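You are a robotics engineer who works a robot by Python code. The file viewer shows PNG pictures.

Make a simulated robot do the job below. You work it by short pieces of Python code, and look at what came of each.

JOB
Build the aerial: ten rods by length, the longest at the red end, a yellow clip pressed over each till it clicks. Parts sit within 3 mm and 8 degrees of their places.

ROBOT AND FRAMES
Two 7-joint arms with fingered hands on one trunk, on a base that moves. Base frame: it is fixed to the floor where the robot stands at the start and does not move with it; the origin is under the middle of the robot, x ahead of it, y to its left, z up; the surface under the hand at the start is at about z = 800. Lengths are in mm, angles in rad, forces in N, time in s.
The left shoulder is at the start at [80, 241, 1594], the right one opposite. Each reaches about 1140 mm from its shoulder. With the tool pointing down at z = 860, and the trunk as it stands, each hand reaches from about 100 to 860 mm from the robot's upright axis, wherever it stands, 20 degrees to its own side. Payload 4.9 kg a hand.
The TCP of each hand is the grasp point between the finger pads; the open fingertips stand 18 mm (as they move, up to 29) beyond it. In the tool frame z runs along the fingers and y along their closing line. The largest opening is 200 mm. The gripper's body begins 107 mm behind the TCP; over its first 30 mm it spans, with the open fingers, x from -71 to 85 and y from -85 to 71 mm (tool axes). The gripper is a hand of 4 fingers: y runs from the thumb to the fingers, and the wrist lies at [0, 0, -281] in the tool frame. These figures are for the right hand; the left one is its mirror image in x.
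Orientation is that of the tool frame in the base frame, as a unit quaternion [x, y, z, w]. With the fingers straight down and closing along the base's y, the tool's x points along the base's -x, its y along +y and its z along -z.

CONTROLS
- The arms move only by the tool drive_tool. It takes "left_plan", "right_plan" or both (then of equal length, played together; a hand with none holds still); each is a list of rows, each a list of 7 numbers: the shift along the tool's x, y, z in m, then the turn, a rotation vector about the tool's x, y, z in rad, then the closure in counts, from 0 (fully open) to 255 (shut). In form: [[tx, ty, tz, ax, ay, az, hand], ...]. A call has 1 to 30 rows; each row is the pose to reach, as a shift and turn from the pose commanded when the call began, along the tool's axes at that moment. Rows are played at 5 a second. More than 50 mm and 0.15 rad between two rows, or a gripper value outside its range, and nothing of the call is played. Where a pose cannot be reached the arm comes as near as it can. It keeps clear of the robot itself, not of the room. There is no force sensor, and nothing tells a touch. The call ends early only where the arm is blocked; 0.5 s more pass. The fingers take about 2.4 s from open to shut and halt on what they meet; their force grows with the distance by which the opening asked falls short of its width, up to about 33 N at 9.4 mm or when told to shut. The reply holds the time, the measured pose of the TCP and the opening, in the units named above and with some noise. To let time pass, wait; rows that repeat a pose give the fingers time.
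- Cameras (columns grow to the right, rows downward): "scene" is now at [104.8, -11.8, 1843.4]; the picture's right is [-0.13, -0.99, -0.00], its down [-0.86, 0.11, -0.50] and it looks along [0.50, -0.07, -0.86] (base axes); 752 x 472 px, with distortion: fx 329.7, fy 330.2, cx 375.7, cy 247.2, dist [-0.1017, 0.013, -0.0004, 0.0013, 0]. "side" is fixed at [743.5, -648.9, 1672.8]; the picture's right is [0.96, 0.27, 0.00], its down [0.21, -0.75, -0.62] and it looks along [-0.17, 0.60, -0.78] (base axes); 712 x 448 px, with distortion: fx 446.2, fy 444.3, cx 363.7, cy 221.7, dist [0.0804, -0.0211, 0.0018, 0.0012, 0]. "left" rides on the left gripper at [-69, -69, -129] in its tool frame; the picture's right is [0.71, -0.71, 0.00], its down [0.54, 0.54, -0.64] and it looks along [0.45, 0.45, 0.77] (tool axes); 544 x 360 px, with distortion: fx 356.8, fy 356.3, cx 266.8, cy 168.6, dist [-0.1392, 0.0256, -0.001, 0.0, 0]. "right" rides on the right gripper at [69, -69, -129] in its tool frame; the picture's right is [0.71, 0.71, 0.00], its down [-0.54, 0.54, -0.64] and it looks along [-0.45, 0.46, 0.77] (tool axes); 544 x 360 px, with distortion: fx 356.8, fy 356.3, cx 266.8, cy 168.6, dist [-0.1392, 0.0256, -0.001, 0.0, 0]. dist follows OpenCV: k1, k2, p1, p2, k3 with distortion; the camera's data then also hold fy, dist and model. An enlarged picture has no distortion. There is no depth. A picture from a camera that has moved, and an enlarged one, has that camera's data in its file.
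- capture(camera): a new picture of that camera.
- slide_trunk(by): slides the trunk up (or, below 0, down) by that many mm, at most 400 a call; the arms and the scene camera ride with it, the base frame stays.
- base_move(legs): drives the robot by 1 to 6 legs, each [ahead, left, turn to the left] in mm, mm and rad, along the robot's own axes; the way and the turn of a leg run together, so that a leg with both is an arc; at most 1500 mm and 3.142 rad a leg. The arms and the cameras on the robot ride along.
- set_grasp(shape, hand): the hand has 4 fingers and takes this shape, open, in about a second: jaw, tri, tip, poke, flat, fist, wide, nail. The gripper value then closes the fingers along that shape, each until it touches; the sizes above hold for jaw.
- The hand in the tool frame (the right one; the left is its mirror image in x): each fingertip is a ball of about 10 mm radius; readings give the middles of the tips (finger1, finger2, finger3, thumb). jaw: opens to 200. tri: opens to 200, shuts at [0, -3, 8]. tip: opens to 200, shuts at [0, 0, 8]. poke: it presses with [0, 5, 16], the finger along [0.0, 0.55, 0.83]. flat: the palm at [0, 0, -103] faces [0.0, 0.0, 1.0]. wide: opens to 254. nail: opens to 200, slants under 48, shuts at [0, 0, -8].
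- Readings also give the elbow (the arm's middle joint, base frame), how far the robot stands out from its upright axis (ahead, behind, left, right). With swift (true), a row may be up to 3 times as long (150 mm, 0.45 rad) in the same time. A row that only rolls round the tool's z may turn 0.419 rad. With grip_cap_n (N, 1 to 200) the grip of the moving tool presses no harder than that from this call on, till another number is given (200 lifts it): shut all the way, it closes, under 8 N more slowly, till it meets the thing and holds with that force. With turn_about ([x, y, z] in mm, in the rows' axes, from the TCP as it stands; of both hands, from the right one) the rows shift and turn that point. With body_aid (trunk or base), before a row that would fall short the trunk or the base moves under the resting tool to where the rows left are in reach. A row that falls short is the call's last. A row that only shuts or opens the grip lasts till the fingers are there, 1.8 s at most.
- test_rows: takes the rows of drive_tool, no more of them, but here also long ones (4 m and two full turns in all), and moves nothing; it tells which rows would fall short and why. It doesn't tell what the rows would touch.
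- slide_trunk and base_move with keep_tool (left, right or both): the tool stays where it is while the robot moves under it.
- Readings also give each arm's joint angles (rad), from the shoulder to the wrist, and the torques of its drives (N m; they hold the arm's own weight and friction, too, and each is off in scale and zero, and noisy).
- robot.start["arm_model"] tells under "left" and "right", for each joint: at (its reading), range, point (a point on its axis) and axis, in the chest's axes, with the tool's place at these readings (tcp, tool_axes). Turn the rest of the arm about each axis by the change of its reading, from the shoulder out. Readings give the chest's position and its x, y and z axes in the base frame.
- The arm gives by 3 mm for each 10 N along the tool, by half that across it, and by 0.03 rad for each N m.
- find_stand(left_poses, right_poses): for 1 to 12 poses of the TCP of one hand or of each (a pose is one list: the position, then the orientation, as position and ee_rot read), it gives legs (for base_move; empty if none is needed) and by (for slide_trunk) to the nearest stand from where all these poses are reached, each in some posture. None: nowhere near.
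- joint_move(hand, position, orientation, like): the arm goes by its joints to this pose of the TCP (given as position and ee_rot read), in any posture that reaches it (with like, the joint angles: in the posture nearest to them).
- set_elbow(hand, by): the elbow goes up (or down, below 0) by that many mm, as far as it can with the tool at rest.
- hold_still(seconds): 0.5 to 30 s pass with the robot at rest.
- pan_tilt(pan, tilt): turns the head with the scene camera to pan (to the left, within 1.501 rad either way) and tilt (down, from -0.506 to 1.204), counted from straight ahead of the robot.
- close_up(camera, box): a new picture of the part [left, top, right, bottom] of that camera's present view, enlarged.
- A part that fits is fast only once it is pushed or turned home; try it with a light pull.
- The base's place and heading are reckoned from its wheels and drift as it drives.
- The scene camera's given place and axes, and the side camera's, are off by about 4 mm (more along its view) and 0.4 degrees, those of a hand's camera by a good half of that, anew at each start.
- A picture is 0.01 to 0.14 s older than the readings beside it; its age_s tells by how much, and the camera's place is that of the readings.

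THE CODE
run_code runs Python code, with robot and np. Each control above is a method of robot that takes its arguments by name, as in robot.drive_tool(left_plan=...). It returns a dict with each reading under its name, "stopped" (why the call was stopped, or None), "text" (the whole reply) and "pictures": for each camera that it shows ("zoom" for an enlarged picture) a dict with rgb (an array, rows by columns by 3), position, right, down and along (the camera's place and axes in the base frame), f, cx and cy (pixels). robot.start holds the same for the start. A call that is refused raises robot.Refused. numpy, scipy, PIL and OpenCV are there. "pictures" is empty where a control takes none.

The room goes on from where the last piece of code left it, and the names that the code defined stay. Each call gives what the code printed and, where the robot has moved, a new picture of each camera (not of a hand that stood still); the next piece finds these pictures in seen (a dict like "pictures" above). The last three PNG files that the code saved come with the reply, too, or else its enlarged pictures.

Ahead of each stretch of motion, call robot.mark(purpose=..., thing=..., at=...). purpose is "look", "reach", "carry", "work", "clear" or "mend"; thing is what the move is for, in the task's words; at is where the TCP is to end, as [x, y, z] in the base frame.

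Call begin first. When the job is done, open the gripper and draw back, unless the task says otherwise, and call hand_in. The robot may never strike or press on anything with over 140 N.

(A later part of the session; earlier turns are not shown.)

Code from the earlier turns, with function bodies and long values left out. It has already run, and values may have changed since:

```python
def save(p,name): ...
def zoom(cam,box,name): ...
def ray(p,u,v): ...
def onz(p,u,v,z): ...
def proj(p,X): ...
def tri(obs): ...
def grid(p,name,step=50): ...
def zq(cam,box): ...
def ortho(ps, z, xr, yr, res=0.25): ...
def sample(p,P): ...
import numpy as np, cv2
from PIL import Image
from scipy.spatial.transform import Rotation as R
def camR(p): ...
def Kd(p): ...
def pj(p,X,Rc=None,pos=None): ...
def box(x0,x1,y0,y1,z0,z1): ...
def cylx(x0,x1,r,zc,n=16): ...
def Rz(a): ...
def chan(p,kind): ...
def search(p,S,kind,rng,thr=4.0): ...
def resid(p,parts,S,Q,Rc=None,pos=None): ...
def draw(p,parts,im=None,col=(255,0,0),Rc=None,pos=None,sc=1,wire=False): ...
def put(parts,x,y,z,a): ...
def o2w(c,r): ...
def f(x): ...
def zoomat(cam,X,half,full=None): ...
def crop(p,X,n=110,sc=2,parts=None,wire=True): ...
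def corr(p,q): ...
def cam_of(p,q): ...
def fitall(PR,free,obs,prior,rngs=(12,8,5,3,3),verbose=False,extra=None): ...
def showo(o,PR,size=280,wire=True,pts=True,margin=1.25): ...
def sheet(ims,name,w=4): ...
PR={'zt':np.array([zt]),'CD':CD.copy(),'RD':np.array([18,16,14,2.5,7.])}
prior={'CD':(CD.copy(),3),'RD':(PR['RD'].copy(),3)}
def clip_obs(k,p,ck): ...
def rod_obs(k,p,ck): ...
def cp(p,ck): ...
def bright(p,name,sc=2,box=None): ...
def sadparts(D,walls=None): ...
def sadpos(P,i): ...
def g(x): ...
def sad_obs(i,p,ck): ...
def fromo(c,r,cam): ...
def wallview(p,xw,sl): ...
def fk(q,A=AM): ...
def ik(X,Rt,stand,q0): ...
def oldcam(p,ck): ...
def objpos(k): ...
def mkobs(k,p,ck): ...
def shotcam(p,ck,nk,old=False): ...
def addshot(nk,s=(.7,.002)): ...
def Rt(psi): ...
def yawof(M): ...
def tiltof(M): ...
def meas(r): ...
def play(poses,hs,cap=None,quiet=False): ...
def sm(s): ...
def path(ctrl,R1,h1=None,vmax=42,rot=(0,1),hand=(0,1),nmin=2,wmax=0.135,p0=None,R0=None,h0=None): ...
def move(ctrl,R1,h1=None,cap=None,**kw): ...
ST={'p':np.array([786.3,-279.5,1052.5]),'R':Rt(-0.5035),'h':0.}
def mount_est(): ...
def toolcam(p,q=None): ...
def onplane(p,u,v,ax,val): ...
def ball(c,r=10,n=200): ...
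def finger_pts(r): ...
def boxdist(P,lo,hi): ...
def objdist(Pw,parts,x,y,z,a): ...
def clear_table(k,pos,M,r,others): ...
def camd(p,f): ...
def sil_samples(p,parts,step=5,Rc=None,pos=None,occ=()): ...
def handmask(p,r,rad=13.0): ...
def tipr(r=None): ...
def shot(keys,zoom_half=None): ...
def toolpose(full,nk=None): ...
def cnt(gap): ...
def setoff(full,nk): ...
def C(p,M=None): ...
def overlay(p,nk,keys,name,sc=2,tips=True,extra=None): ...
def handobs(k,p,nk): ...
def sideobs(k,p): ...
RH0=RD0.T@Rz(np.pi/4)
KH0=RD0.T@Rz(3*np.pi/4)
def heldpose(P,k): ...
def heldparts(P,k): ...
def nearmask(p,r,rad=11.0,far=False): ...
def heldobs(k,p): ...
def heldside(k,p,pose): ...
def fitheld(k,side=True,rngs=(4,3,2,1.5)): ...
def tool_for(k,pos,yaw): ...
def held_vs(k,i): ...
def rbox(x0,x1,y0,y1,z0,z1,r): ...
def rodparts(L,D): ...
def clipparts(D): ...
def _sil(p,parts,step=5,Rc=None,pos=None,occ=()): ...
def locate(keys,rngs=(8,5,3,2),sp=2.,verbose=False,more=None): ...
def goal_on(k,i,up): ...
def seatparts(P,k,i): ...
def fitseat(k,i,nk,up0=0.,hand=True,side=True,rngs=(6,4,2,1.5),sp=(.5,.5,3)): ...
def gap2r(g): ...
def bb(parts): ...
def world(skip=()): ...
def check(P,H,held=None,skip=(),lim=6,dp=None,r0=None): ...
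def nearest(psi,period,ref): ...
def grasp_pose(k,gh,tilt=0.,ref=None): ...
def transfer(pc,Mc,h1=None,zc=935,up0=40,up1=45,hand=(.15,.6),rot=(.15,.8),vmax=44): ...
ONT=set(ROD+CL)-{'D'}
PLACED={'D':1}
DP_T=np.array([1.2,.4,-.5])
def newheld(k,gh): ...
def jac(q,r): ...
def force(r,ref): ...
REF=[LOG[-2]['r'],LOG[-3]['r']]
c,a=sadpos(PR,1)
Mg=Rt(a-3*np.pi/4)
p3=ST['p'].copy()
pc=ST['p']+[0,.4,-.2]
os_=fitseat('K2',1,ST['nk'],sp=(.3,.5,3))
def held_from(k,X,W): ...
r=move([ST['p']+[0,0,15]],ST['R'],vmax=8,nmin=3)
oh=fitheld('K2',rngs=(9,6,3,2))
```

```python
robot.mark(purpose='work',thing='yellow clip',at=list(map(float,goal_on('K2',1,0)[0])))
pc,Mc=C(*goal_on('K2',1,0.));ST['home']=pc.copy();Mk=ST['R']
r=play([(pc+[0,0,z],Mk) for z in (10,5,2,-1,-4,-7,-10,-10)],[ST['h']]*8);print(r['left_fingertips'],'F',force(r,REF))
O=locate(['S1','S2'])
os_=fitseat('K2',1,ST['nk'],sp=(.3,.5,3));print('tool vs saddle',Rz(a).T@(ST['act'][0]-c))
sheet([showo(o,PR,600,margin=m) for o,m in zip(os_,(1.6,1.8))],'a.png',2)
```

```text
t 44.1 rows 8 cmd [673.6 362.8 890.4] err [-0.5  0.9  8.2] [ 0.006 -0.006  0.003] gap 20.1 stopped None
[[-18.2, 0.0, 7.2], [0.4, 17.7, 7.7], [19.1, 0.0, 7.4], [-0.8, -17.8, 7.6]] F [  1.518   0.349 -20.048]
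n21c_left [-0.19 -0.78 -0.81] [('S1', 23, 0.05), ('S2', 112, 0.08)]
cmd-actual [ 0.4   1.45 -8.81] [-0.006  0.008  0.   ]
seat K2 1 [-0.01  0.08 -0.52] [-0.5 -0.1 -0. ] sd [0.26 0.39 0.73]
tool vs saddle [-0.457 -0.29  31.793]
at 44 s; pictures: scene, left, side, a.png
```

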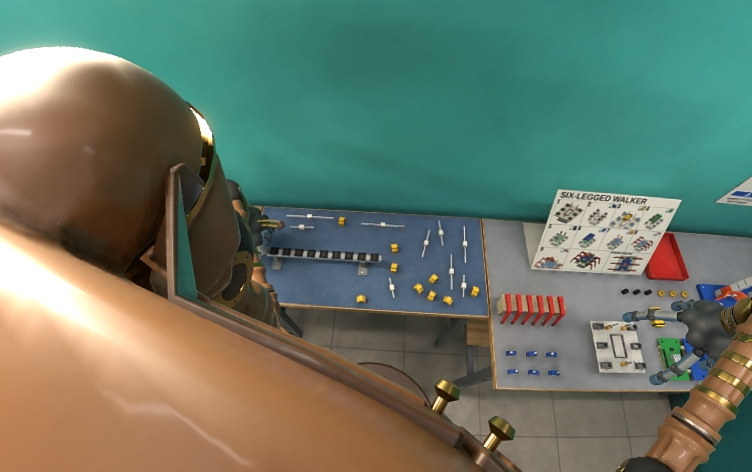

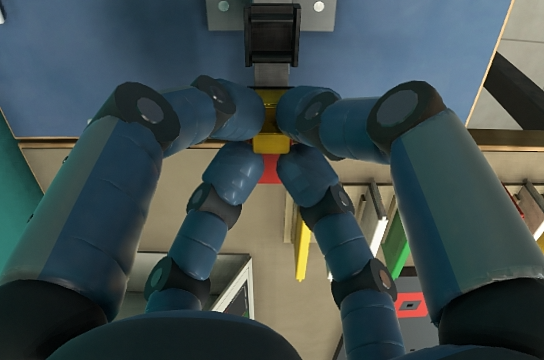

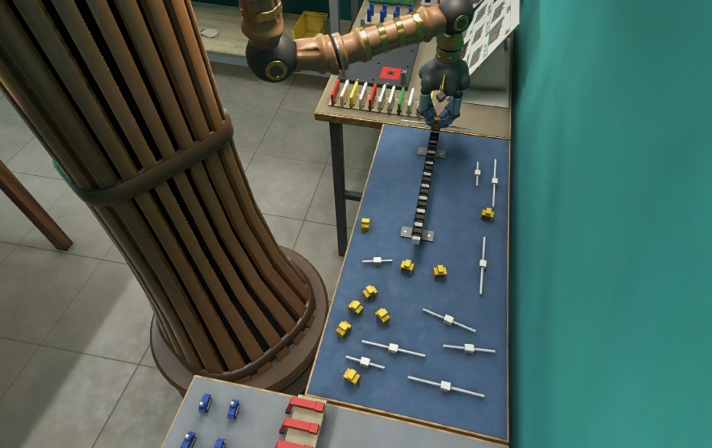

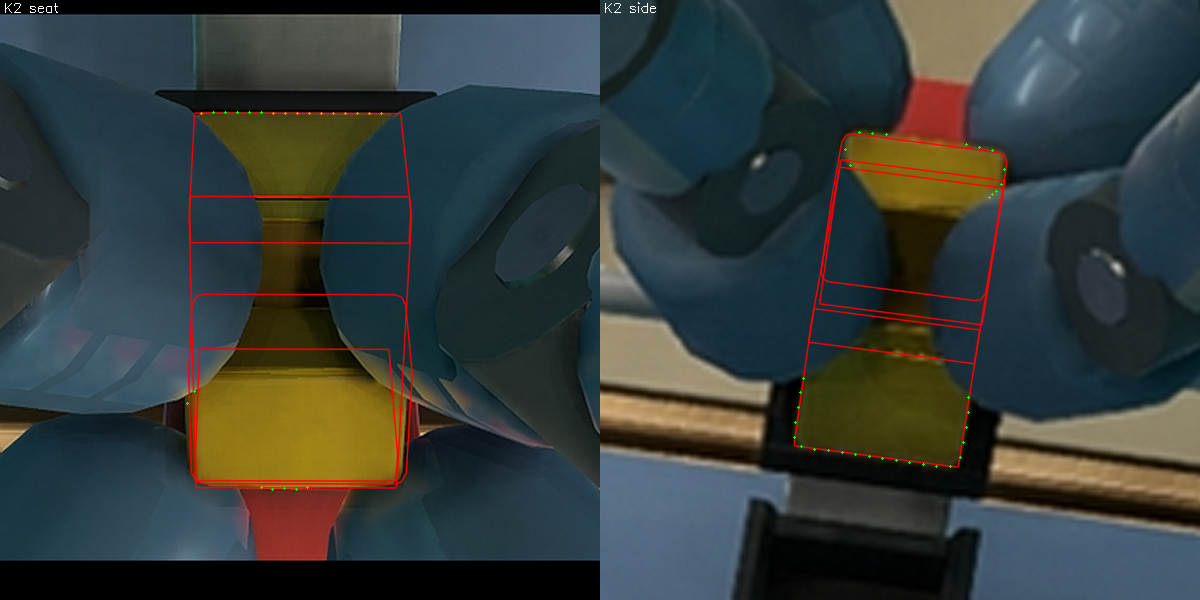

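```python
r=play([(pc+[0,0,z],Mk) for z in (-4,0,2.5)],[ST['h']]*3);print(r['left_fingertips'],'F',force(r,REF))
O=locate(['S1','S2'])
os_=fitseat('K2',1,ST['nk'],sp=(.3,.5,3));print('tool vs saddle',Rz(a).T@(ST['act'][0]-c))
sheet([showo(o,PR,600,margin=m) for o,m in zip(os_,(1.6,1.8))],'a.png',2)
```

```text
t 45.0 rows 3 cmd [673.6 362.8 902.9] err [-1.6  0.3 -2.1] [0.001 0.002 0.003] gap 19.4 stopped None
[[-18.1, -0.3, 7.0], [-0.1, 17.7, 8.0], [19.1, 0.0, 7.4], [-0.5, -18.5, 7.5]] F [-0.046  1.492  7.012]
n22c_left [-0.8  -0.96 -0.16] [('S1', 23, 0.07), ('S2', 102, 0.07)]
cmd-actual [0.46 1.16 1.5 ] [-0.003  0.002  0.   ]
seat K2 1 [ 0.01  0.04 -0.62] [-0.4  0.3 -0.1] sd [0.26 0.38 0.74]
tool vs saddle [-0.173 -0.248 33.982]
at 45 s; pictures: scene, side, a.png
```

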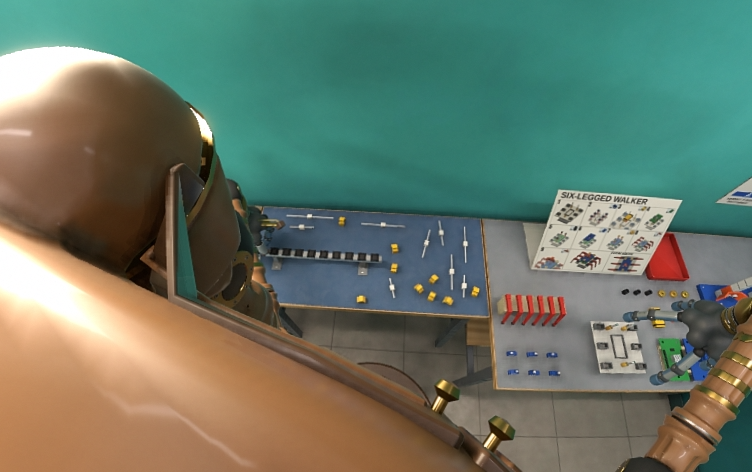

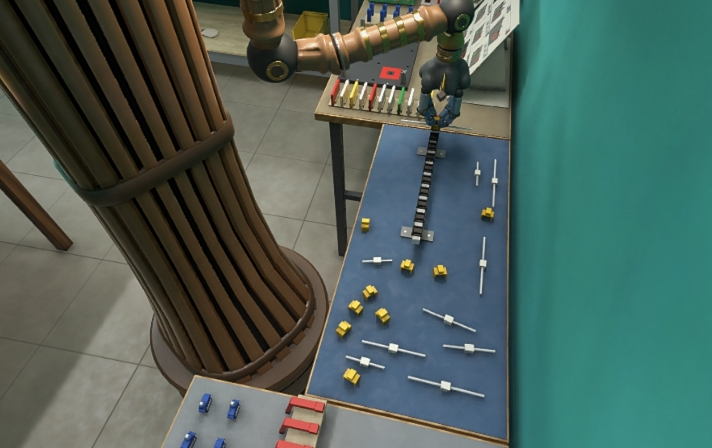

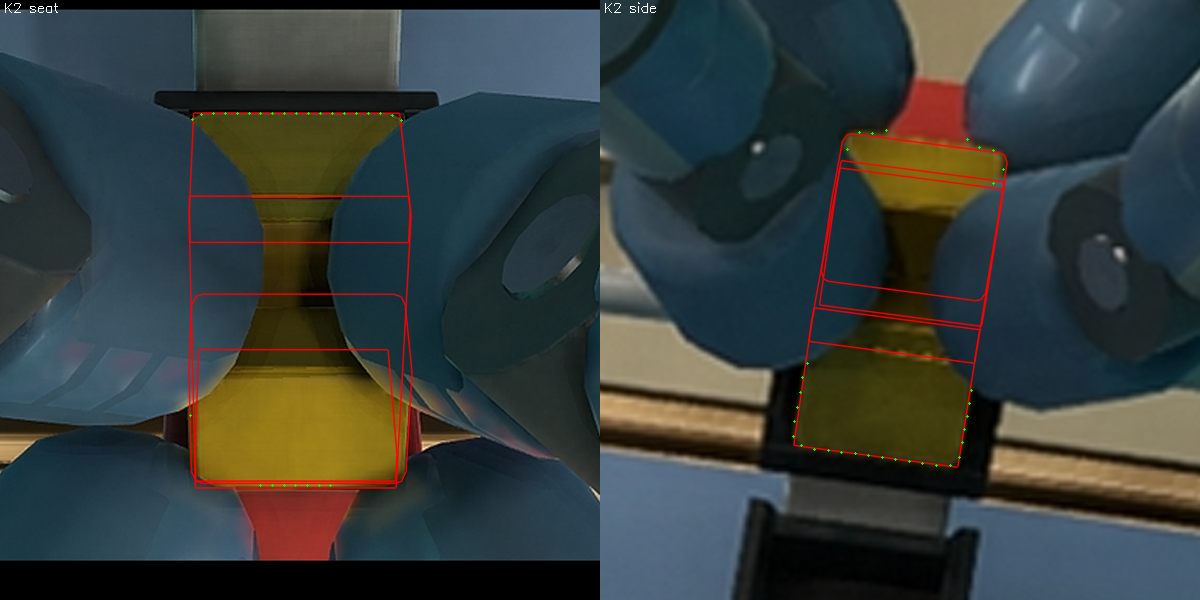

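```python
PLACED['K2']=1
p=zoomat('side',ST['act'][0]+[0,0,90],75);ps_=camd(p,oldcam(p,'c_side'))
T,M=ST['act'];F=finger_pts(18.2)
sh=[ball(X,10,40)@M.T+T for X in F[[0,11,23,35,36,47,59,71,72,83,95,107,108,119,131,143]]]+[ball(X,24,80)@M.T+T for X in [[52,0,-125],[-52,0,-125],[0,52,-125],[0,-52,-125]]]+[ball([0,0,-281],48)@M.T+T]
Image.fromarray(draw(ps_,sh,sc=2)).save('a.png')
```

```text
at 45 s; pictures: a.png
```

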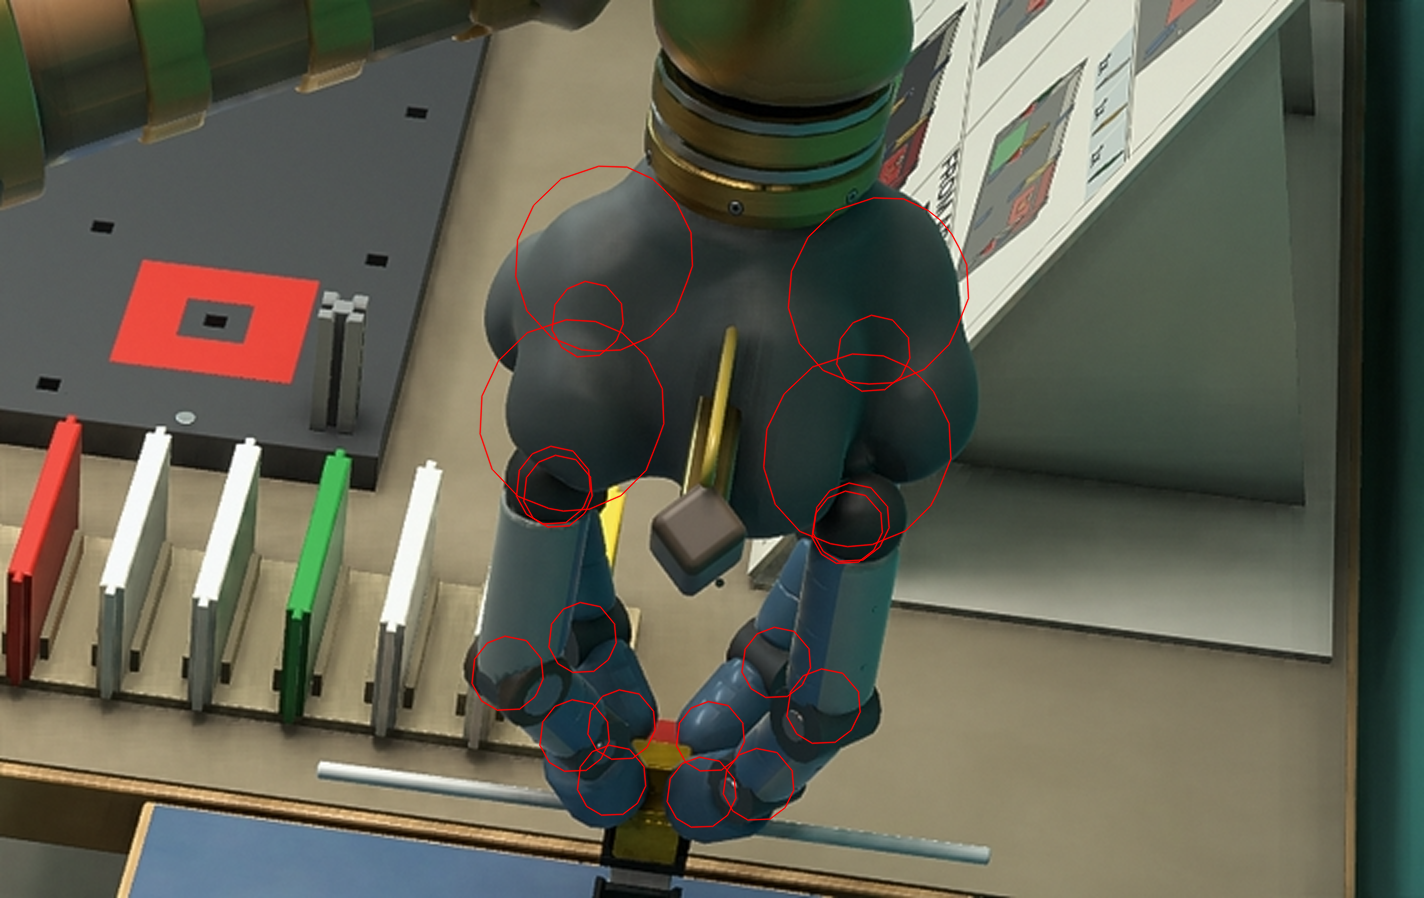

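```python
src=open('lib10.py').read()
src=src.replace("(np.array([[52,0,-125],[-52,0,-125],[0,52,-125],[0,-52,-125]]),24)","(np.array([[70*np.cos(u),70*np.sin(u),z] for u in np.arange(24)*np.pi/12 for z in(-103,-165)]),0)")
open('lib10.py','w').write(src);exec(src)
lib11=r'''
def transfer(pc,Mc,h1=None,zc=935,up0=40,up1=45,hand=(.15,.6),rot=(.15,.8),vmax=44,s0=(0,0),s1=(0,0),p0=None,h0=None):
    p0=ST['p'] if p0 is None else p0;d=pc-p0;d[2]=0
    z0=max(zc,p0[2]+up0);z1=max(zc,pc[2]+up1);s0=np.array(s0,float);s1=np.array(s1,float)
    ctrl=[np.r_[p0[:2]+s0*.4,(p0[2]+z0)/2+10],np.r_[p0[:2]+s0,z0+8],np.r_[(p0+d*.3)[:2]+s0*.5,max(z0,z1)+5],np.r_[(p0+d*.7)[:2]+s1*.5,max(z0,z1)+5],np.r_[pc[:2]+s1,z1+8],np.r_[pc[:2]+s1*.4,(pc[2]+z1)/2+10],pc]
    return path(ctrl,Mc,h1,hand=hand,rot=rot,vmax=vmax,p0=p0,h0=h0)
def near_keys(k,n=6):
    ks=sorted([o for o in ONT if o!=k],key=lambda o:np.linalg.norm(PR[o][:2]-PR[k][:2]))[:n]
    return [o for o in ks if np.linalg.norm(PR[o][:2]-PR[k][:2])<200]
def plan_reach(k,gh,tilt=0.,ref=None,extra=2.,gap=33,release=None,**kw):
    G=grasp_pose(k,gh,tilt,ref);pc=G[0]+DP_T+[0,0,extra];kw.setdefault('zc',935)
    if release is not None:
        p0=ST['p']+[0,0,release]
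        P,H=transfer(pc,G[1],cnt(gap),p0=p0,h0=cnt(gap),**kw);P=[(p0,ST['R'])]*2+P;H=[cnt(gap)]*2+H
    else: P,H=transfer(pc,G[1],cnt(gap),**kw)
    check(P,H,dp=np.array([.6,.6,-.6]),skip=());ST['G']=G;ST['k']=k;ST['ghp']=gh;ST['args']=(tilt,ref);return P,H
NAME={'D':'longest rod','A':'second rod','C':'third rod','H':'fourth rod','I':'fifth rod','F':'sixth rod','G':'seventh rod','B':'eighth rod','J':'ninth rod','E':'shortest rod'}
def nm(k): return NAME.get(k,'yellow clip')
def look_part(k):
    def more(nk):
        p=zq('left',[170,60,370,192]);o=handobs(k,p,nk);o['thr']=3;ST['pre']=p;return [o]
    O=locate([k]+near_keys(k),more=more)
    # the part itself, in case it has been moved
    old=PR[k].copy();mine=[o for o in O if o['name'].split()[0]==k]
    fitall(PR,[k],mine,{k:(old,[1.5,1.5,.03,.01][:len(old)])},(4,2,1.5));print('part moved',(PR[k]-old)[:3].round(3))
    G=grasp_pose(k,ST['ghp'],*ST['args']);ST['G']=G
    print('to goal',(G[0]-ST['act'][0]).round(2),np.degrees(R.from_matrix(G[1]@ST['act'][1].T).as_rotvec()).round(1))
    return O
def do_reach(P,H,release=False):
    k=ST['k']
    if release:
        robot.mark(purpose='clear',thing=nm(ST['held']),at=list(map(float,P[1][0])));play(P[:2],H[:2],quiet=True);P,H=P[2:],H[2:]
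    robot.mark(purpose='reach',thing=nm(k),at=list(map(float,ST['G'][0])))
    r=play(P,H);return look_part(k)
'''
open('lib11.py','w').write(lib11);exec(lib11)
DP_T=np.array([1.15,.4,-.3]);DP_B=np.array([.1,1.0,-1.0])
P,H=plan_reach('A',12.4,tilt=10,ref=np.radians(-130),extra=2.5,release=-2.0,s1=(-14,0),zc=945,rot=(.15,.78))
print(np.array([np.r_[p,np.degrees(yawof(M))] for p,M in P]).round(0).tolist())
```

```text
rows 26 clearance {'D': (5.6, 1), 'K2': (-4.0, 1), 'wall': (12.5, 26), 'body wall': (5.4, 26), 'A': (4.2, 26)}
[[674.0, 363.0, 901.0, -41.0], [674.0, 363.0, 901.0, -41.0], [674.0, 363.0, 906.0, -41.0], [674.0, 363.0, 914.0, -41.0], [674.0, 363.0, 924.0, -41.0], [675.0, 362.0, 936.0, -43.0], [681.0, 358.0, 947.0, -47.0], [694.0, 350.0, 950.0, -52.0], [708.0, 341.0, 951.0, -57.0], [724.0, 331.0, 951.0, -64.0], [739.0, 321.0, 950.0, -71.0], [756.0, 310.0, 950.0, -78.0], [772.0, 298.0, 950.0, -85.0], [789.0, 287.0, 950.0, -93.0], [806.0, 275.0, 951.0, -100.0], [823.0, 264.0, 949.0, -107.0], [837.0, 255.0, 939.0, -114.0], [844.0, 251.0, 922.0, -120.0], [848.0, 250.0, 904.0, -125.0], [851.0, 249.0, 888.0, -129.0], [853.0, 249.0, 872.0, -132.0], [854.0, 249.0, 858.0, -132.0], [855.0, 249.0, 846.0, -132.0], [856.0, 249.0, 836.0, -132.0], [857.0, 249.0, 829.0, -132.0], [857.0, 249.0, 824.0, -132.0]]
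at 45 s; pictures: none, as the robot has not moved
```

```python
O=do_reach(P,H,release=True);print(ST['r']['left_fingertips'],ST['r']['left_joint torques'])
overlay(ST['pre'],ST['nk'],['A'],'a.png');save(zoomat('side',objpos('A')+[0,0,60],60),'b.png');save(zoomat('side',sadpos(PR,1)[0],40),'c.png')
```

```text
t 51.1 rows 24 cmd [857.2 248.7 823.8] err [-0.7  0.9  0.5] [-0.001  0.001  0.005] gap 32.6 stopped None
n23c_left [-0.1  -0.81  0.88] [('A', 23, 0.09), ('B', 131, 0.13), ('K1', 108, 0.07), ('A', 34, 0.06)]
cmd-actual [ 0.28  0.09 -0.04] [ 0.003 -0.003 -0.004]
part moved [ 0.005 -0.038  0.002]
to goal [-0.86 -0.34 -2.24] [ 0.1 -0.2 -0.1]
[[-25.6, -0.8, 8.0], [0.5, 25.5, 8.1], [24.8, -0.1, 8.0], [-0.1, -25.9, 8.4]] [-0.52, 15.91, -2.12, 12.84, 0.3, 0.48, 0.0]
at 51 s; pictures: scene, left, side, a.png, b.png, c.png
```

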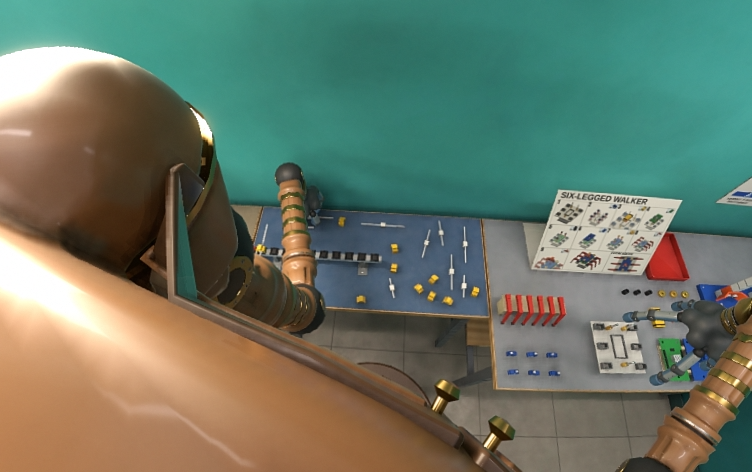

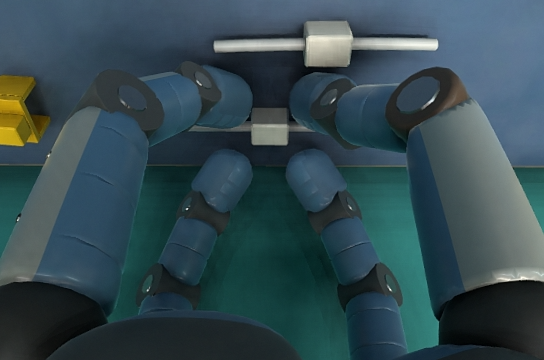

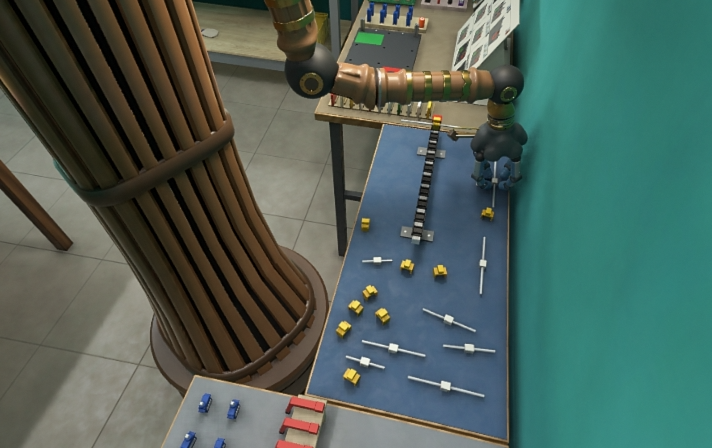

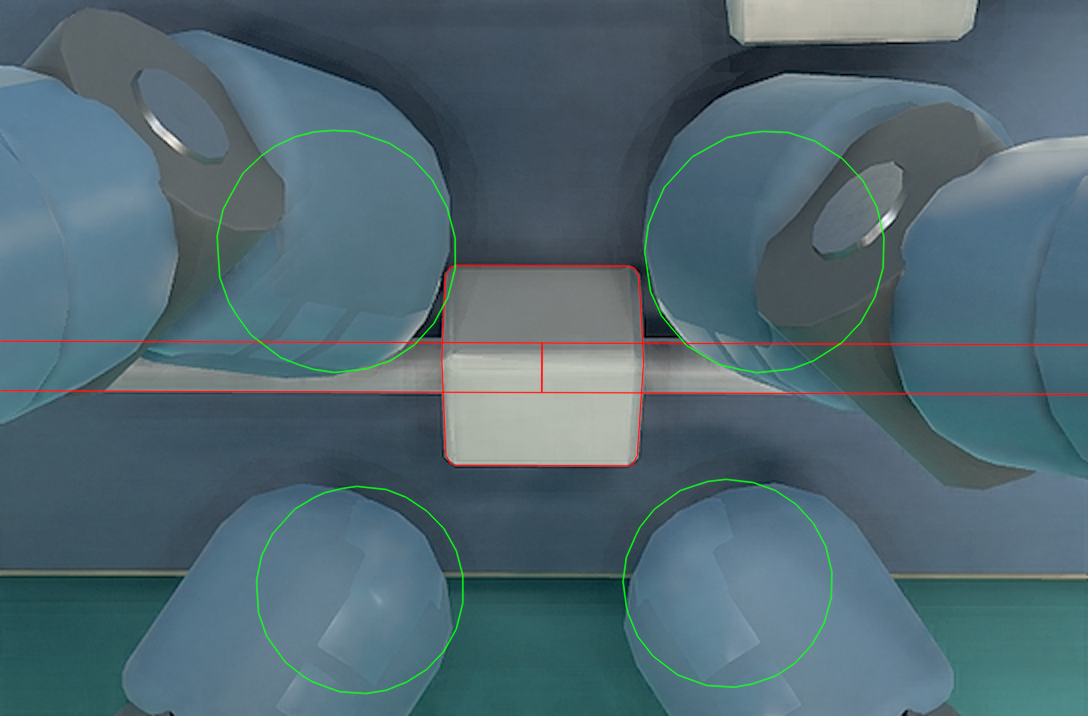

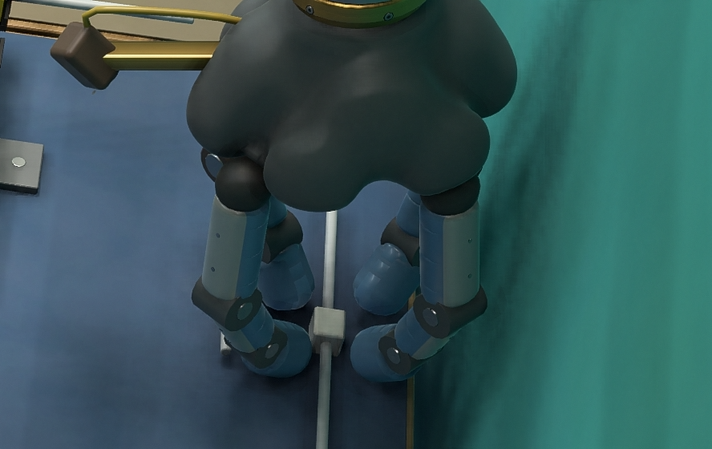

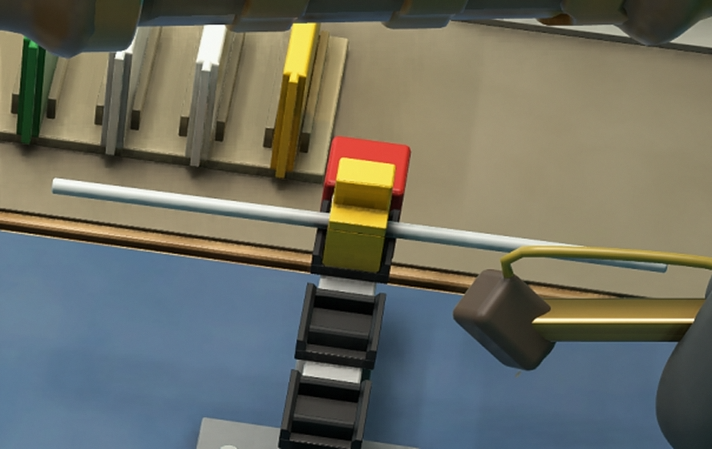

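```python
lib12=r'''
TCO=np.array([.35,.35,0])
def close_on(ask,cap=5,dz=0.):
    k=ST['k'];G=ST['G'];pc,Mc=C(G[0]-G[1]@TCO,G[1]);pc=pc+[0,0,dz]
    r=play([(pc+[0,0,.5],Mc),(pc,Mc),(pc,Mc)],[ST['h'],cnt(ask),cnt(ask)],cap=cap);print(r['left_fingertips'],'r %.1f'%tipr())
    locate(near_keys(k));newheld(k,ST['ghp']);prior['H'][1][3 if k[0]!='K' else 4]=.05
    if k[0]=='K': prior['H'][1][0]=1.
    oh=fitheld(k,side=False,rngs=(7,4,2,1.5));ST['post']=zq('left',[170,60,370,192]);ONT.discard(k);return oh
def fitheld(k,side=True,rngs=(4,3,2,1.5)):
    obs=[heldobs(k,zq('left',[205,80,335,166] if k[0]=='K' else [205,95,335,181])),heldobs(k,zq('left',[120,40,420,238]))]
    if side: 
        X=ST['act'][0]+ST['act'][1]@[0,0,12];obs.append(heldside(k,zoomat('side',X,58),ST['act']))
    sd=fitall(PR,['H','dT'],obs,prior,rngs)
    print('held',PR['H'][:3].round(2),np.degrees(PR['H'][3:]).round(1),'pts',[len(o['r']) for o in obs],'med',[round(float(np.median(np.abs(o['r']))),2) if len(o['r']) else -1 for o in obs],'dT',PR['dT'].round(1));return obs
def sad_keys(i): return ['S%d'%j for j in (i,i+1) if j<=10]
def plan_carry(k,i,up,**kw):
    G=goal_on(k,i,up);kw.setdefault('zc',945);P,H=transfer(G[0]+DP_B,G[1],**kw);ST['i']=i
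    check(P,H,held=k,dp=np.array([.6,.6,-.6]),r0=18.3);return P,H
def look_saddle(show=True):
    k,i=ST['held'],ST['i'];O=locate(sad_keys(i));oh=fitheld(k,rngs=(6,4,2,1.5));d,w=held_vs(k,i)
    if show: sheet([showo(o,PR,330,margin=1.3) for o in O[-1:]]+[showo(o,PR,330,margin=m) for o,m in zip(oh,(1.5,2.5,2.5) if k[0]=='K' else (30/PR[k][3],90/PR[k][3],1.1))],'a.png',4)
    return d,w
def do_carry(P,H):
    k,i=ST['held'],ST['i'];robot.mark(purpose='carry',thing=nm(k),at=list(map(float,goal_on(k,i,0)[0])))
    r=play(P,H);print('r %.1f'%tipr());return look_saddle()
def lower(up):
    k,i=ST['held'],ST['i'];pc,Mc=C(*goal_on(k,i,up));dz=ST['p'][2]-pc[2]
    r=move([pc+[0,0,dz*.75],pc],Mc,vmax=4,nmin=3,rot=(0,.5));return look_saddle()
def let_go(gap=33,dz=.8):
    k,i=ST['held'],ST['i'];robot.mark(purpose='clear',thing=nm(k),at=list(map(float,ST['p']+[0,0,45])))
    r=play([(ST['p']+[0,0,dz],ST['R'])]*2,[cnt(gap)]*2);locate(sad_keys(i));os_=fitseat(k,i,ST['nk']);PLACED[k]=i
    sheet([showo(o,PR,420,margin=m) for o,m in zip(os_,(40/PR[k][3],110/PR[k][3],1.1) if k[0]!='K' else (1.6,1.8))],'b.png',3);return PR['seat'].copy()
'''
open('lib12.py','w').write(lib12);exec(lib12)
oh=close_on(19,dz=-.2)
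Image.fromarray(np.hstack([ST['pre']['rgb'],ST['post']['rgb']])).save('b.png')
sheet([showo(o,PR,450,margin=m) for o,m in zip(oh,(.17,.5))],'a.png',2)
save(zoomat('side',objpos('A')+[0,0,10],30),'c.png')
```

```text
t 52.2 rows 3 cmd [855.8 248.3 821.2] err [-1.   0.4  0.9] [0.004 0.003 0.001] gap 20.0 stopped None
[[-17.4, 0.7, 7.3], [0.3, 19.6, 7.1], [18.0, 0.0, 8.4], [-0.5, -18.1, 7.4]] r 18.3
n24c_left [0.12 0.54 1.73] [('B', 131, 0.15), ('K1', 109, 0.06)]
cmd-actual [ 0.41  0.56 -0.59] [-0.001 -0.004  0.001]
held [ 0.62  0.2  -0.17] [-9.9 -0.4  0.3] pts [33, 30] med [0.08, 0.09] dT [0. 0. 0.]
at 52 s; pictures: scene, left, side, b.png, a.png, c.png
```

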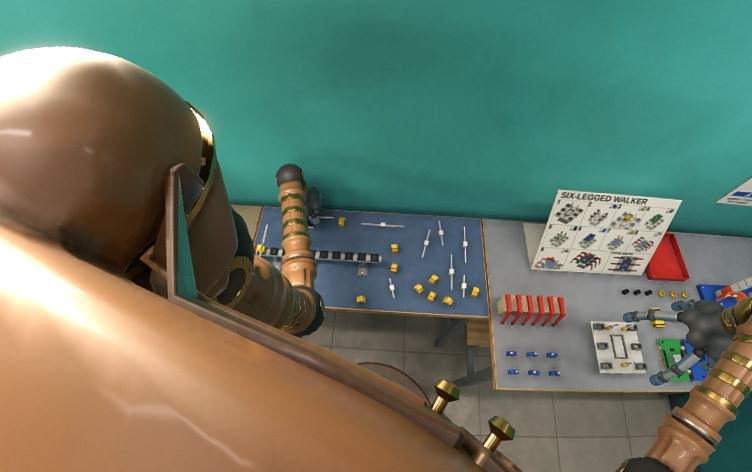

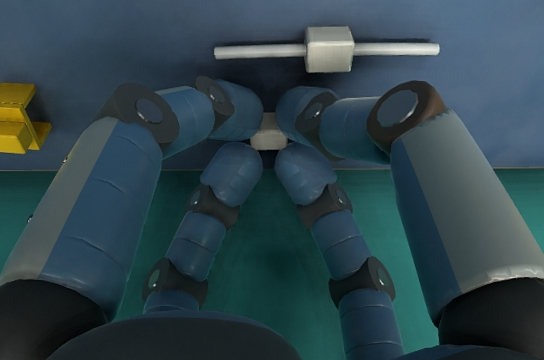

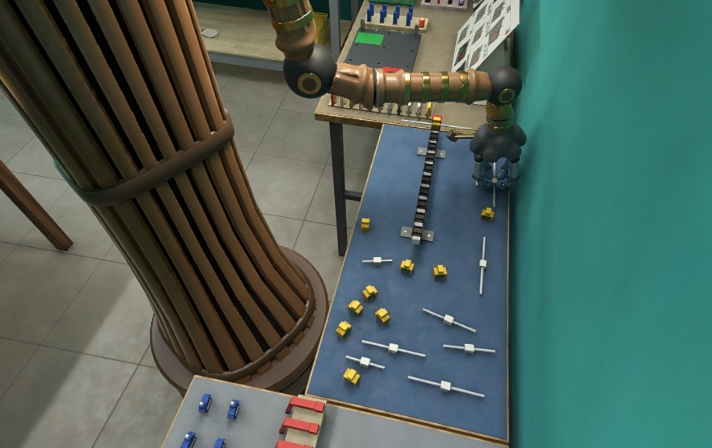

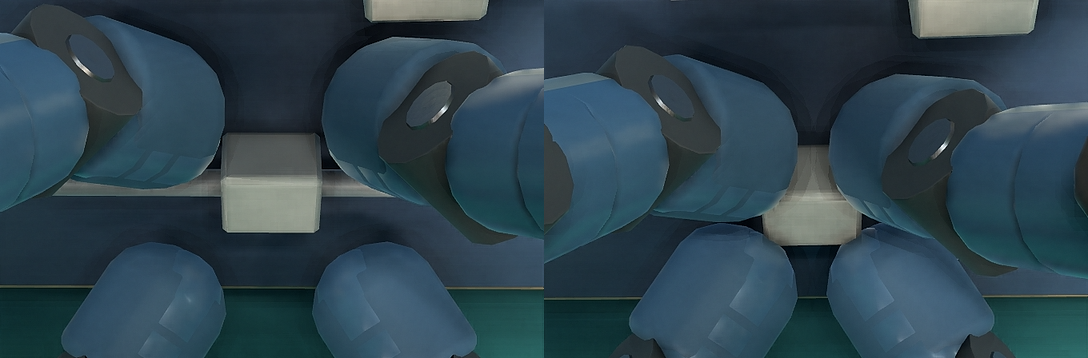

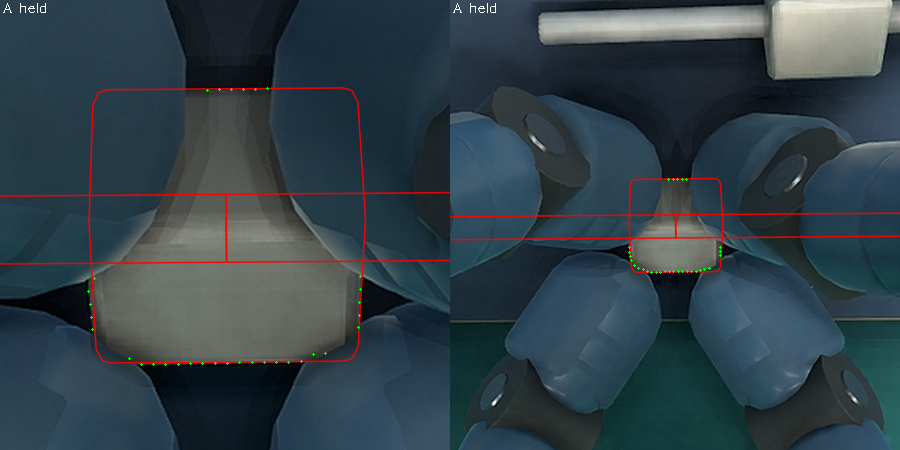

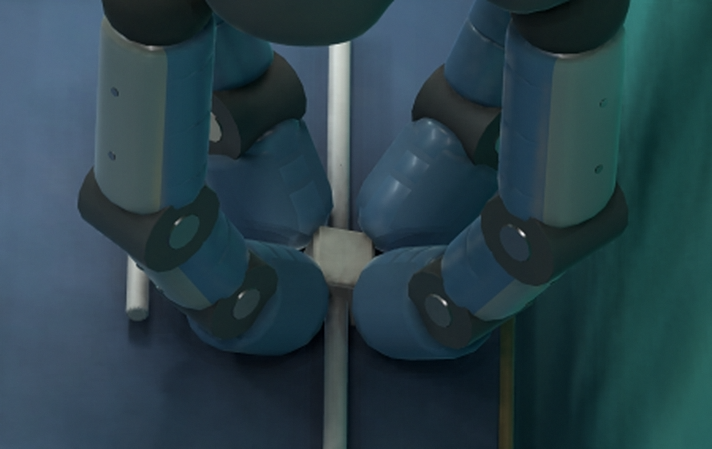

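```python
robot.mark(purpose='carry',thing='second rod',at=list(map(float,goal_on('A',2,0)[0])))
r=move([ST['p']+[-1,0,10],ST['p']+[-7,0,22]],ST['R'],vmax=10,nmin=3);print(r['left_fingertips'])
locate(['B','K1']);oh=fitheld('A',rngs=(6,4,2,1.5))
Image.fromarray(np.hstack([ST['post']['rgb'],zq('left',[170,60,370,192])['rgb']])).save('b.png')
P,H=plan_carry('A',2,8.0,rot=(.22,.85),s0=(-25,0),zc=950)
print(np.array([np.r_[p,np.degrees(yawof(M))] for p,M in P]).round(0).tolist())
```

```text
t 53.4 rows 4 cmd [848.8 248.3 843.2] err [-1.4  1.   1. ] [0.004 0.003 0.001] gap 19.0 stopped None
[[-18.6, 0.2, 7.7], [0.4, 18.9, 8.1], [19.6, 0.0, 7.5], [0.2, -18.8, 8.0]]
n25c_left [-0.05  0.22  0.52] [('B', 132, 0.17), ('K1', 101, 0.07)]
cmd-actual [ 0.61  1.23 -0.88] [-0.004 -0.002 -0.   ]
held [-0.03  0.68 -0.1 ] [-9.4 -0.2  0.3] pts [18, 23, 9] med [0.02, 0.03, 0.68] dT [-0.1 -0.  -0. ]
rows 24 clearance {'wall': (23.1, 1), 'body wall': (14.3, 1), 'boom': (4.8, 24), 'held:boom': (4.6, 24)}
[[848.0, 248.0, 848.0, -132.0], [847.0, 248.0, 854.0, -132.0], [846.0, 248.0, 863.0, -132.0], [844.0, 248.0, 874.0, -132.0], [841.0, 248.0, 886.0, -132.0], [838.0, 249.0, 900.0, -129.0], [835.0, 249.0, 914.0, -125.0], [829.0, 250.0, 930.0, -120.0], [821.0, 252.0, 944.0, -114.0], [808.0, 257.0, 954.0, -107.0], [792.0, 265.0, 956.0, -100.0], [775.0, 274.0, 955.0, -93.0], [759.0, 282.0, 955.0, -86.0], [743.0, 290.0, 955.0, -78.0], [727.0, 297.0, 956.0, -71.0], [711.0, 304.0, 956.0, -64.0], [696.0, 310.0, 955.0, -58.0], [683.0, 316.0, 950.0, -52.0], [677.0, 318.0, 938.0, -47.0], [676.0, 319.0, 926.0, -43.0], [676.0, 319.0, 915.0, -42.0], [676.0, 319.0, 906.0, -42.0], [676.0, 319.0, 899.0, -42.0], [676.0, 319.0, 895.0, -42.0]]
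at 53 s; pictures: scene, left, side, b.png
```

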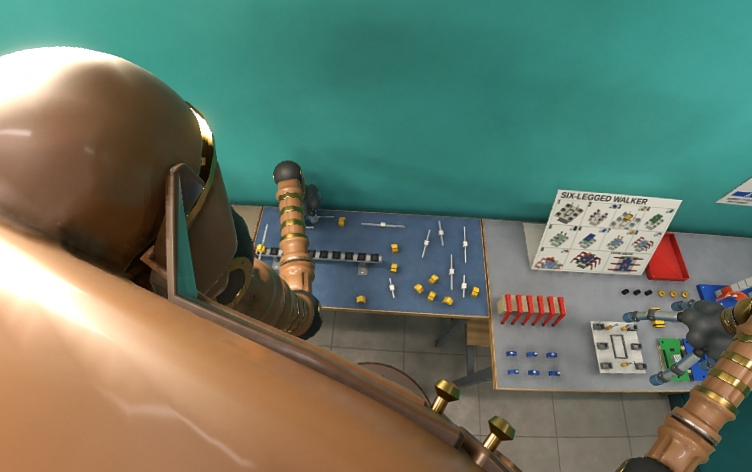

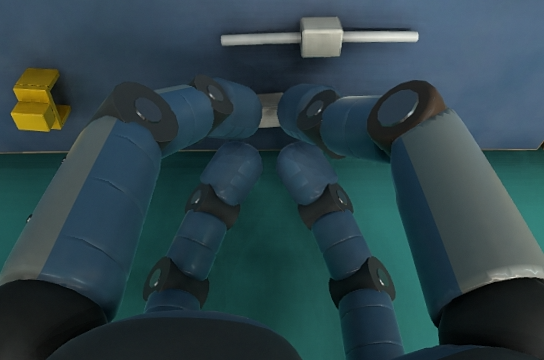

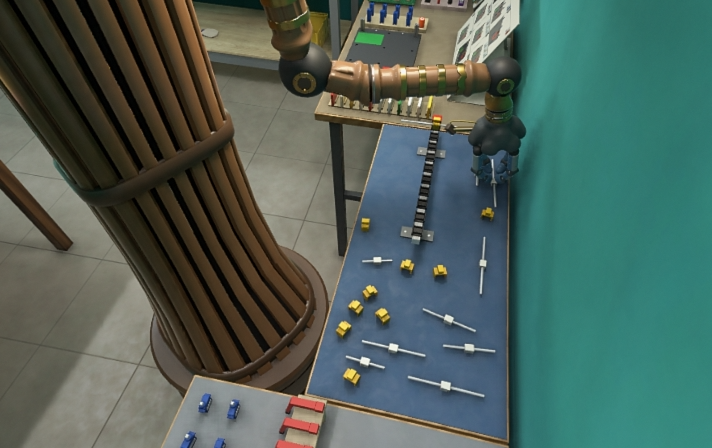

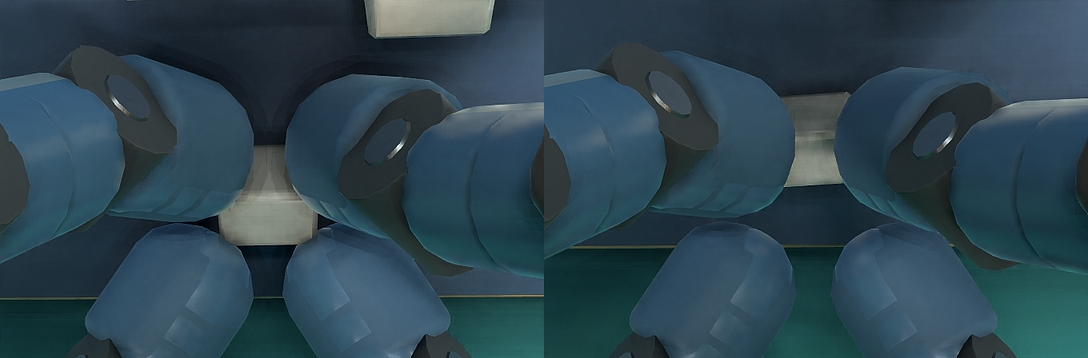

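```python
ONT.add('A');print('old',PR['A'])
PR['A']=PR['A']+[-4,0,.07,0];old=PR['A'].copy()
pS=zoomat('side',objpos('A'),58);oA=[handobs('A',zq('left',[200,60,340,152]),ST['nk']),sideobs('A',pS)]
fitall(PR,['A'],oA,{'A':(old,[5,3,.1,.01])},(14,10,6,4,2));print('new',PR['A'],np.degrees(PR['A'][2]))
sheet([showo(o,PR,600,margin=m) for o,m in zip(oA,(.3,1.1))],'a.png',2)
p=zoomat('side',ST['act'][0]+[0,0,70],60);ps_=camd(p,oldcam(p,'c_side'));T,M=ST['act']
ring=[np.array([[70*np.cos(u),70*np.sin(u),z] for u in np.arange(36)*np.pi/18])@M.T+T for z in(-103,-135)]
Image.fromarray(draw(ps_,ring,sc=2)).save('b.png')
```

```text
old [857.413 248.34    1.632 176.327]
new [856.064 246.753   1.71  176.327] 97.97318651443078
at 53 s; pictures: a.png, b.png
```

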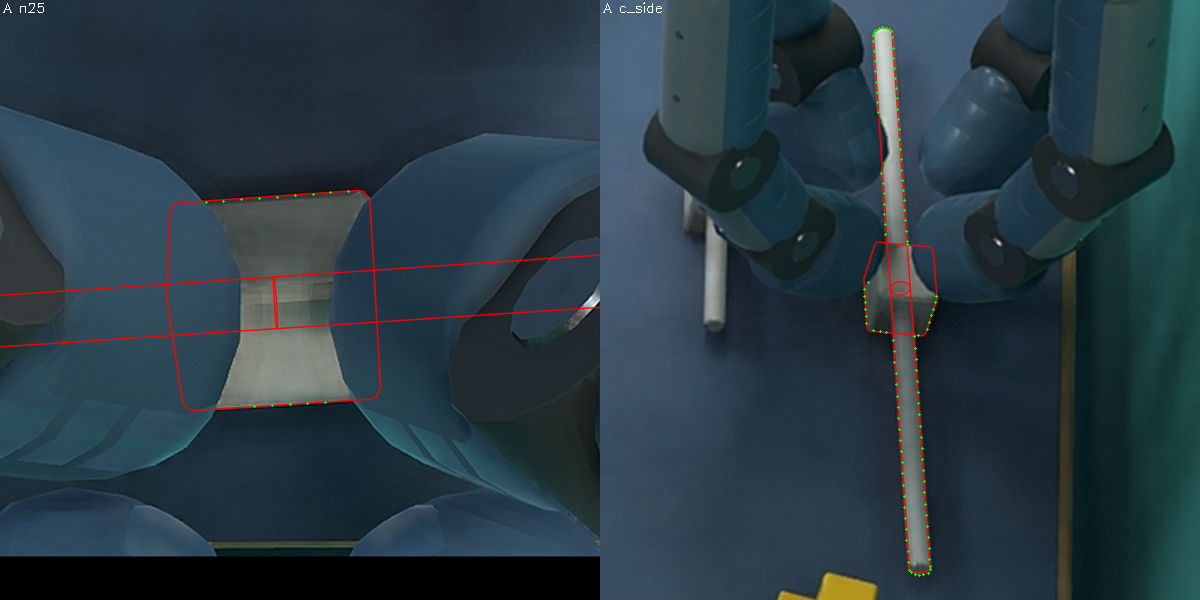

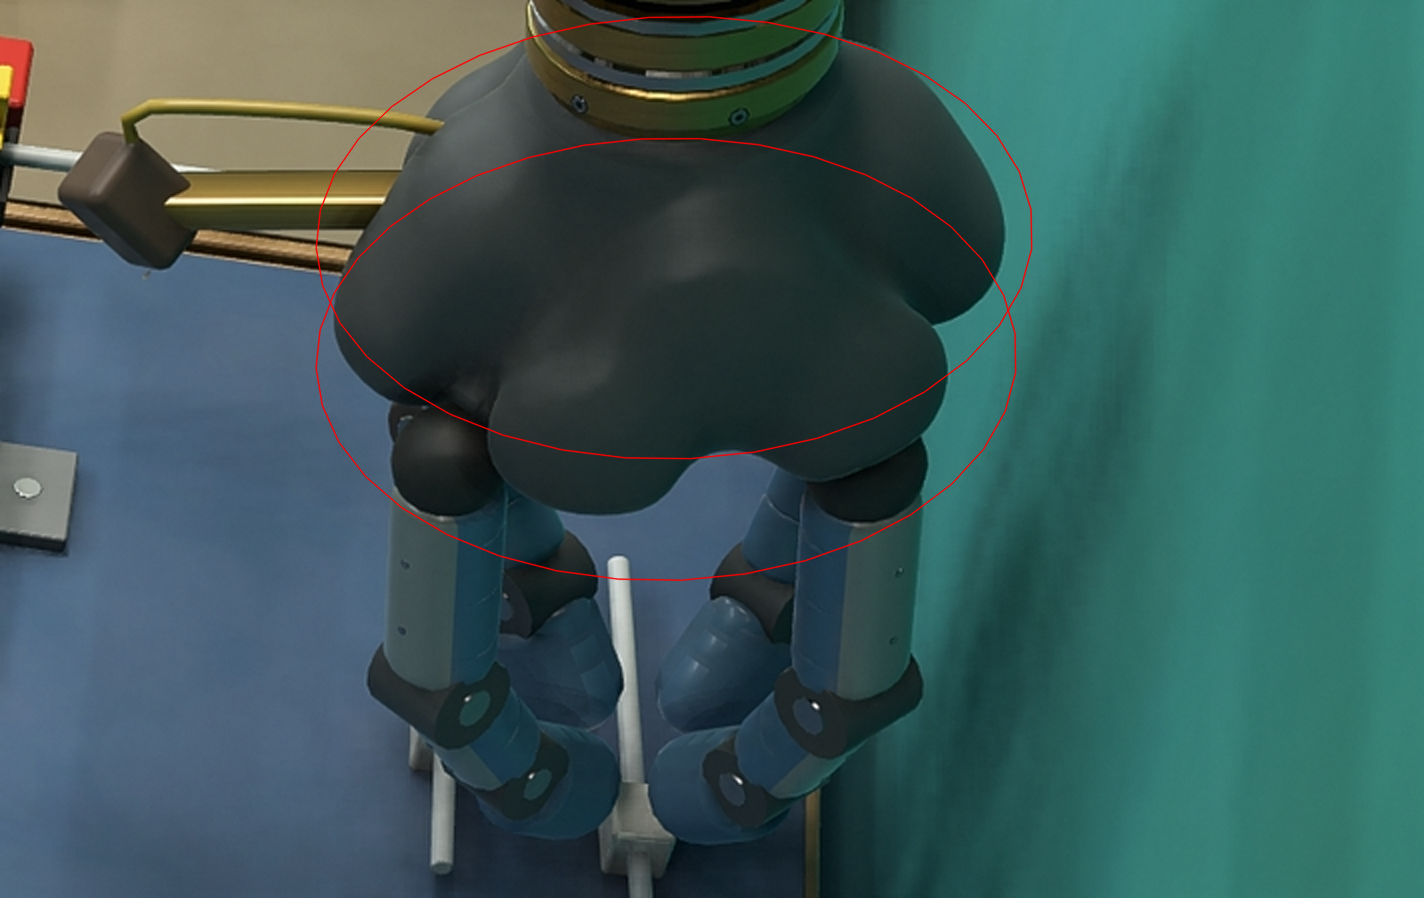

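```python
def grasp_pose(k,gh,tilt=0.,ref=None):
    psi=PR[k][2]-(3*np.pi/4 if k[0]=='K' else np.pi/4)
    psi=nearest(psi,np.pi,np.radians(-80) if ref is None else ref)
    M=Rt(psi)
    if tilt:
        u=psi+np.pi/4 if k[0]!='K' else 1.63
        ax=np.array([np.cos(u),np.sin(u),0]);ax*=np.sign(ax[1])      # lean away from the wall
        M=R.from_rotvec(-ax*np.radians(tilt)).as_matrix()@M
    c=np.r_[PR[k][:2],PR['zt'][0]+gh];return c-M@[0,0,8],M
ST['k']='A';ST['ghp']=12.8;ST['args']=(8.5,np.radians(-130));G=grasp_pose('A',12.8,*ST['args']);ST['G']=G
pc,Mc=C(G[0]-G[1]@TCO,G[1]);pc=pc+[0,0,1.0]
P,H=path([pc+[-1,0,20],pc+[0,0,12],pc],Mc,cnt(33),vmax=7,rot=(0,.5),hand=(0,.3));check(P,H)
robot.mark(purpose='mend',thing='second rod',at=list(map(float,G[0])))
r=play(P,H);O=look_part('A');print(r['left_fingertips'])
overlay(ST['pre'],ST['nk'],['A'],'a.png')
```

```text
rows 5 clearance {'wall': (10.1, 5), 'body wall': (5.0, 4), 'B': (2.7, 5), 'A': (4.9, 5)}
t 54.8 rows 5 cmd [855.  247.7 822. ] err [-1.2  1.   0.5] [ 0.005 -0.002 -0.002] gap 32.5 stopped None
n26c_left [-0.05 -0.6   0.75] [('A', 35, 0.1), ('B', 108, 0.17), ('K1', 104, 0.06), ('A', 43, 0.05)]
cmd-actual [ 0.66  0.05 -0.4 ] [-0.003  0.003  0.003]
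part moved [-0.011  0.096 -0.001]
to goal [ 0.52 -1.01 -0.45] [0.1 0.2 0.1]
[[-25.6, -0.6, 8.1], [-0.1, 26.0, 7.9], [25.7, -0.1, 8.4], [-0.1, -26.5, 8.4]]
at 55 s; pictures: scene, left, side, a.png
```

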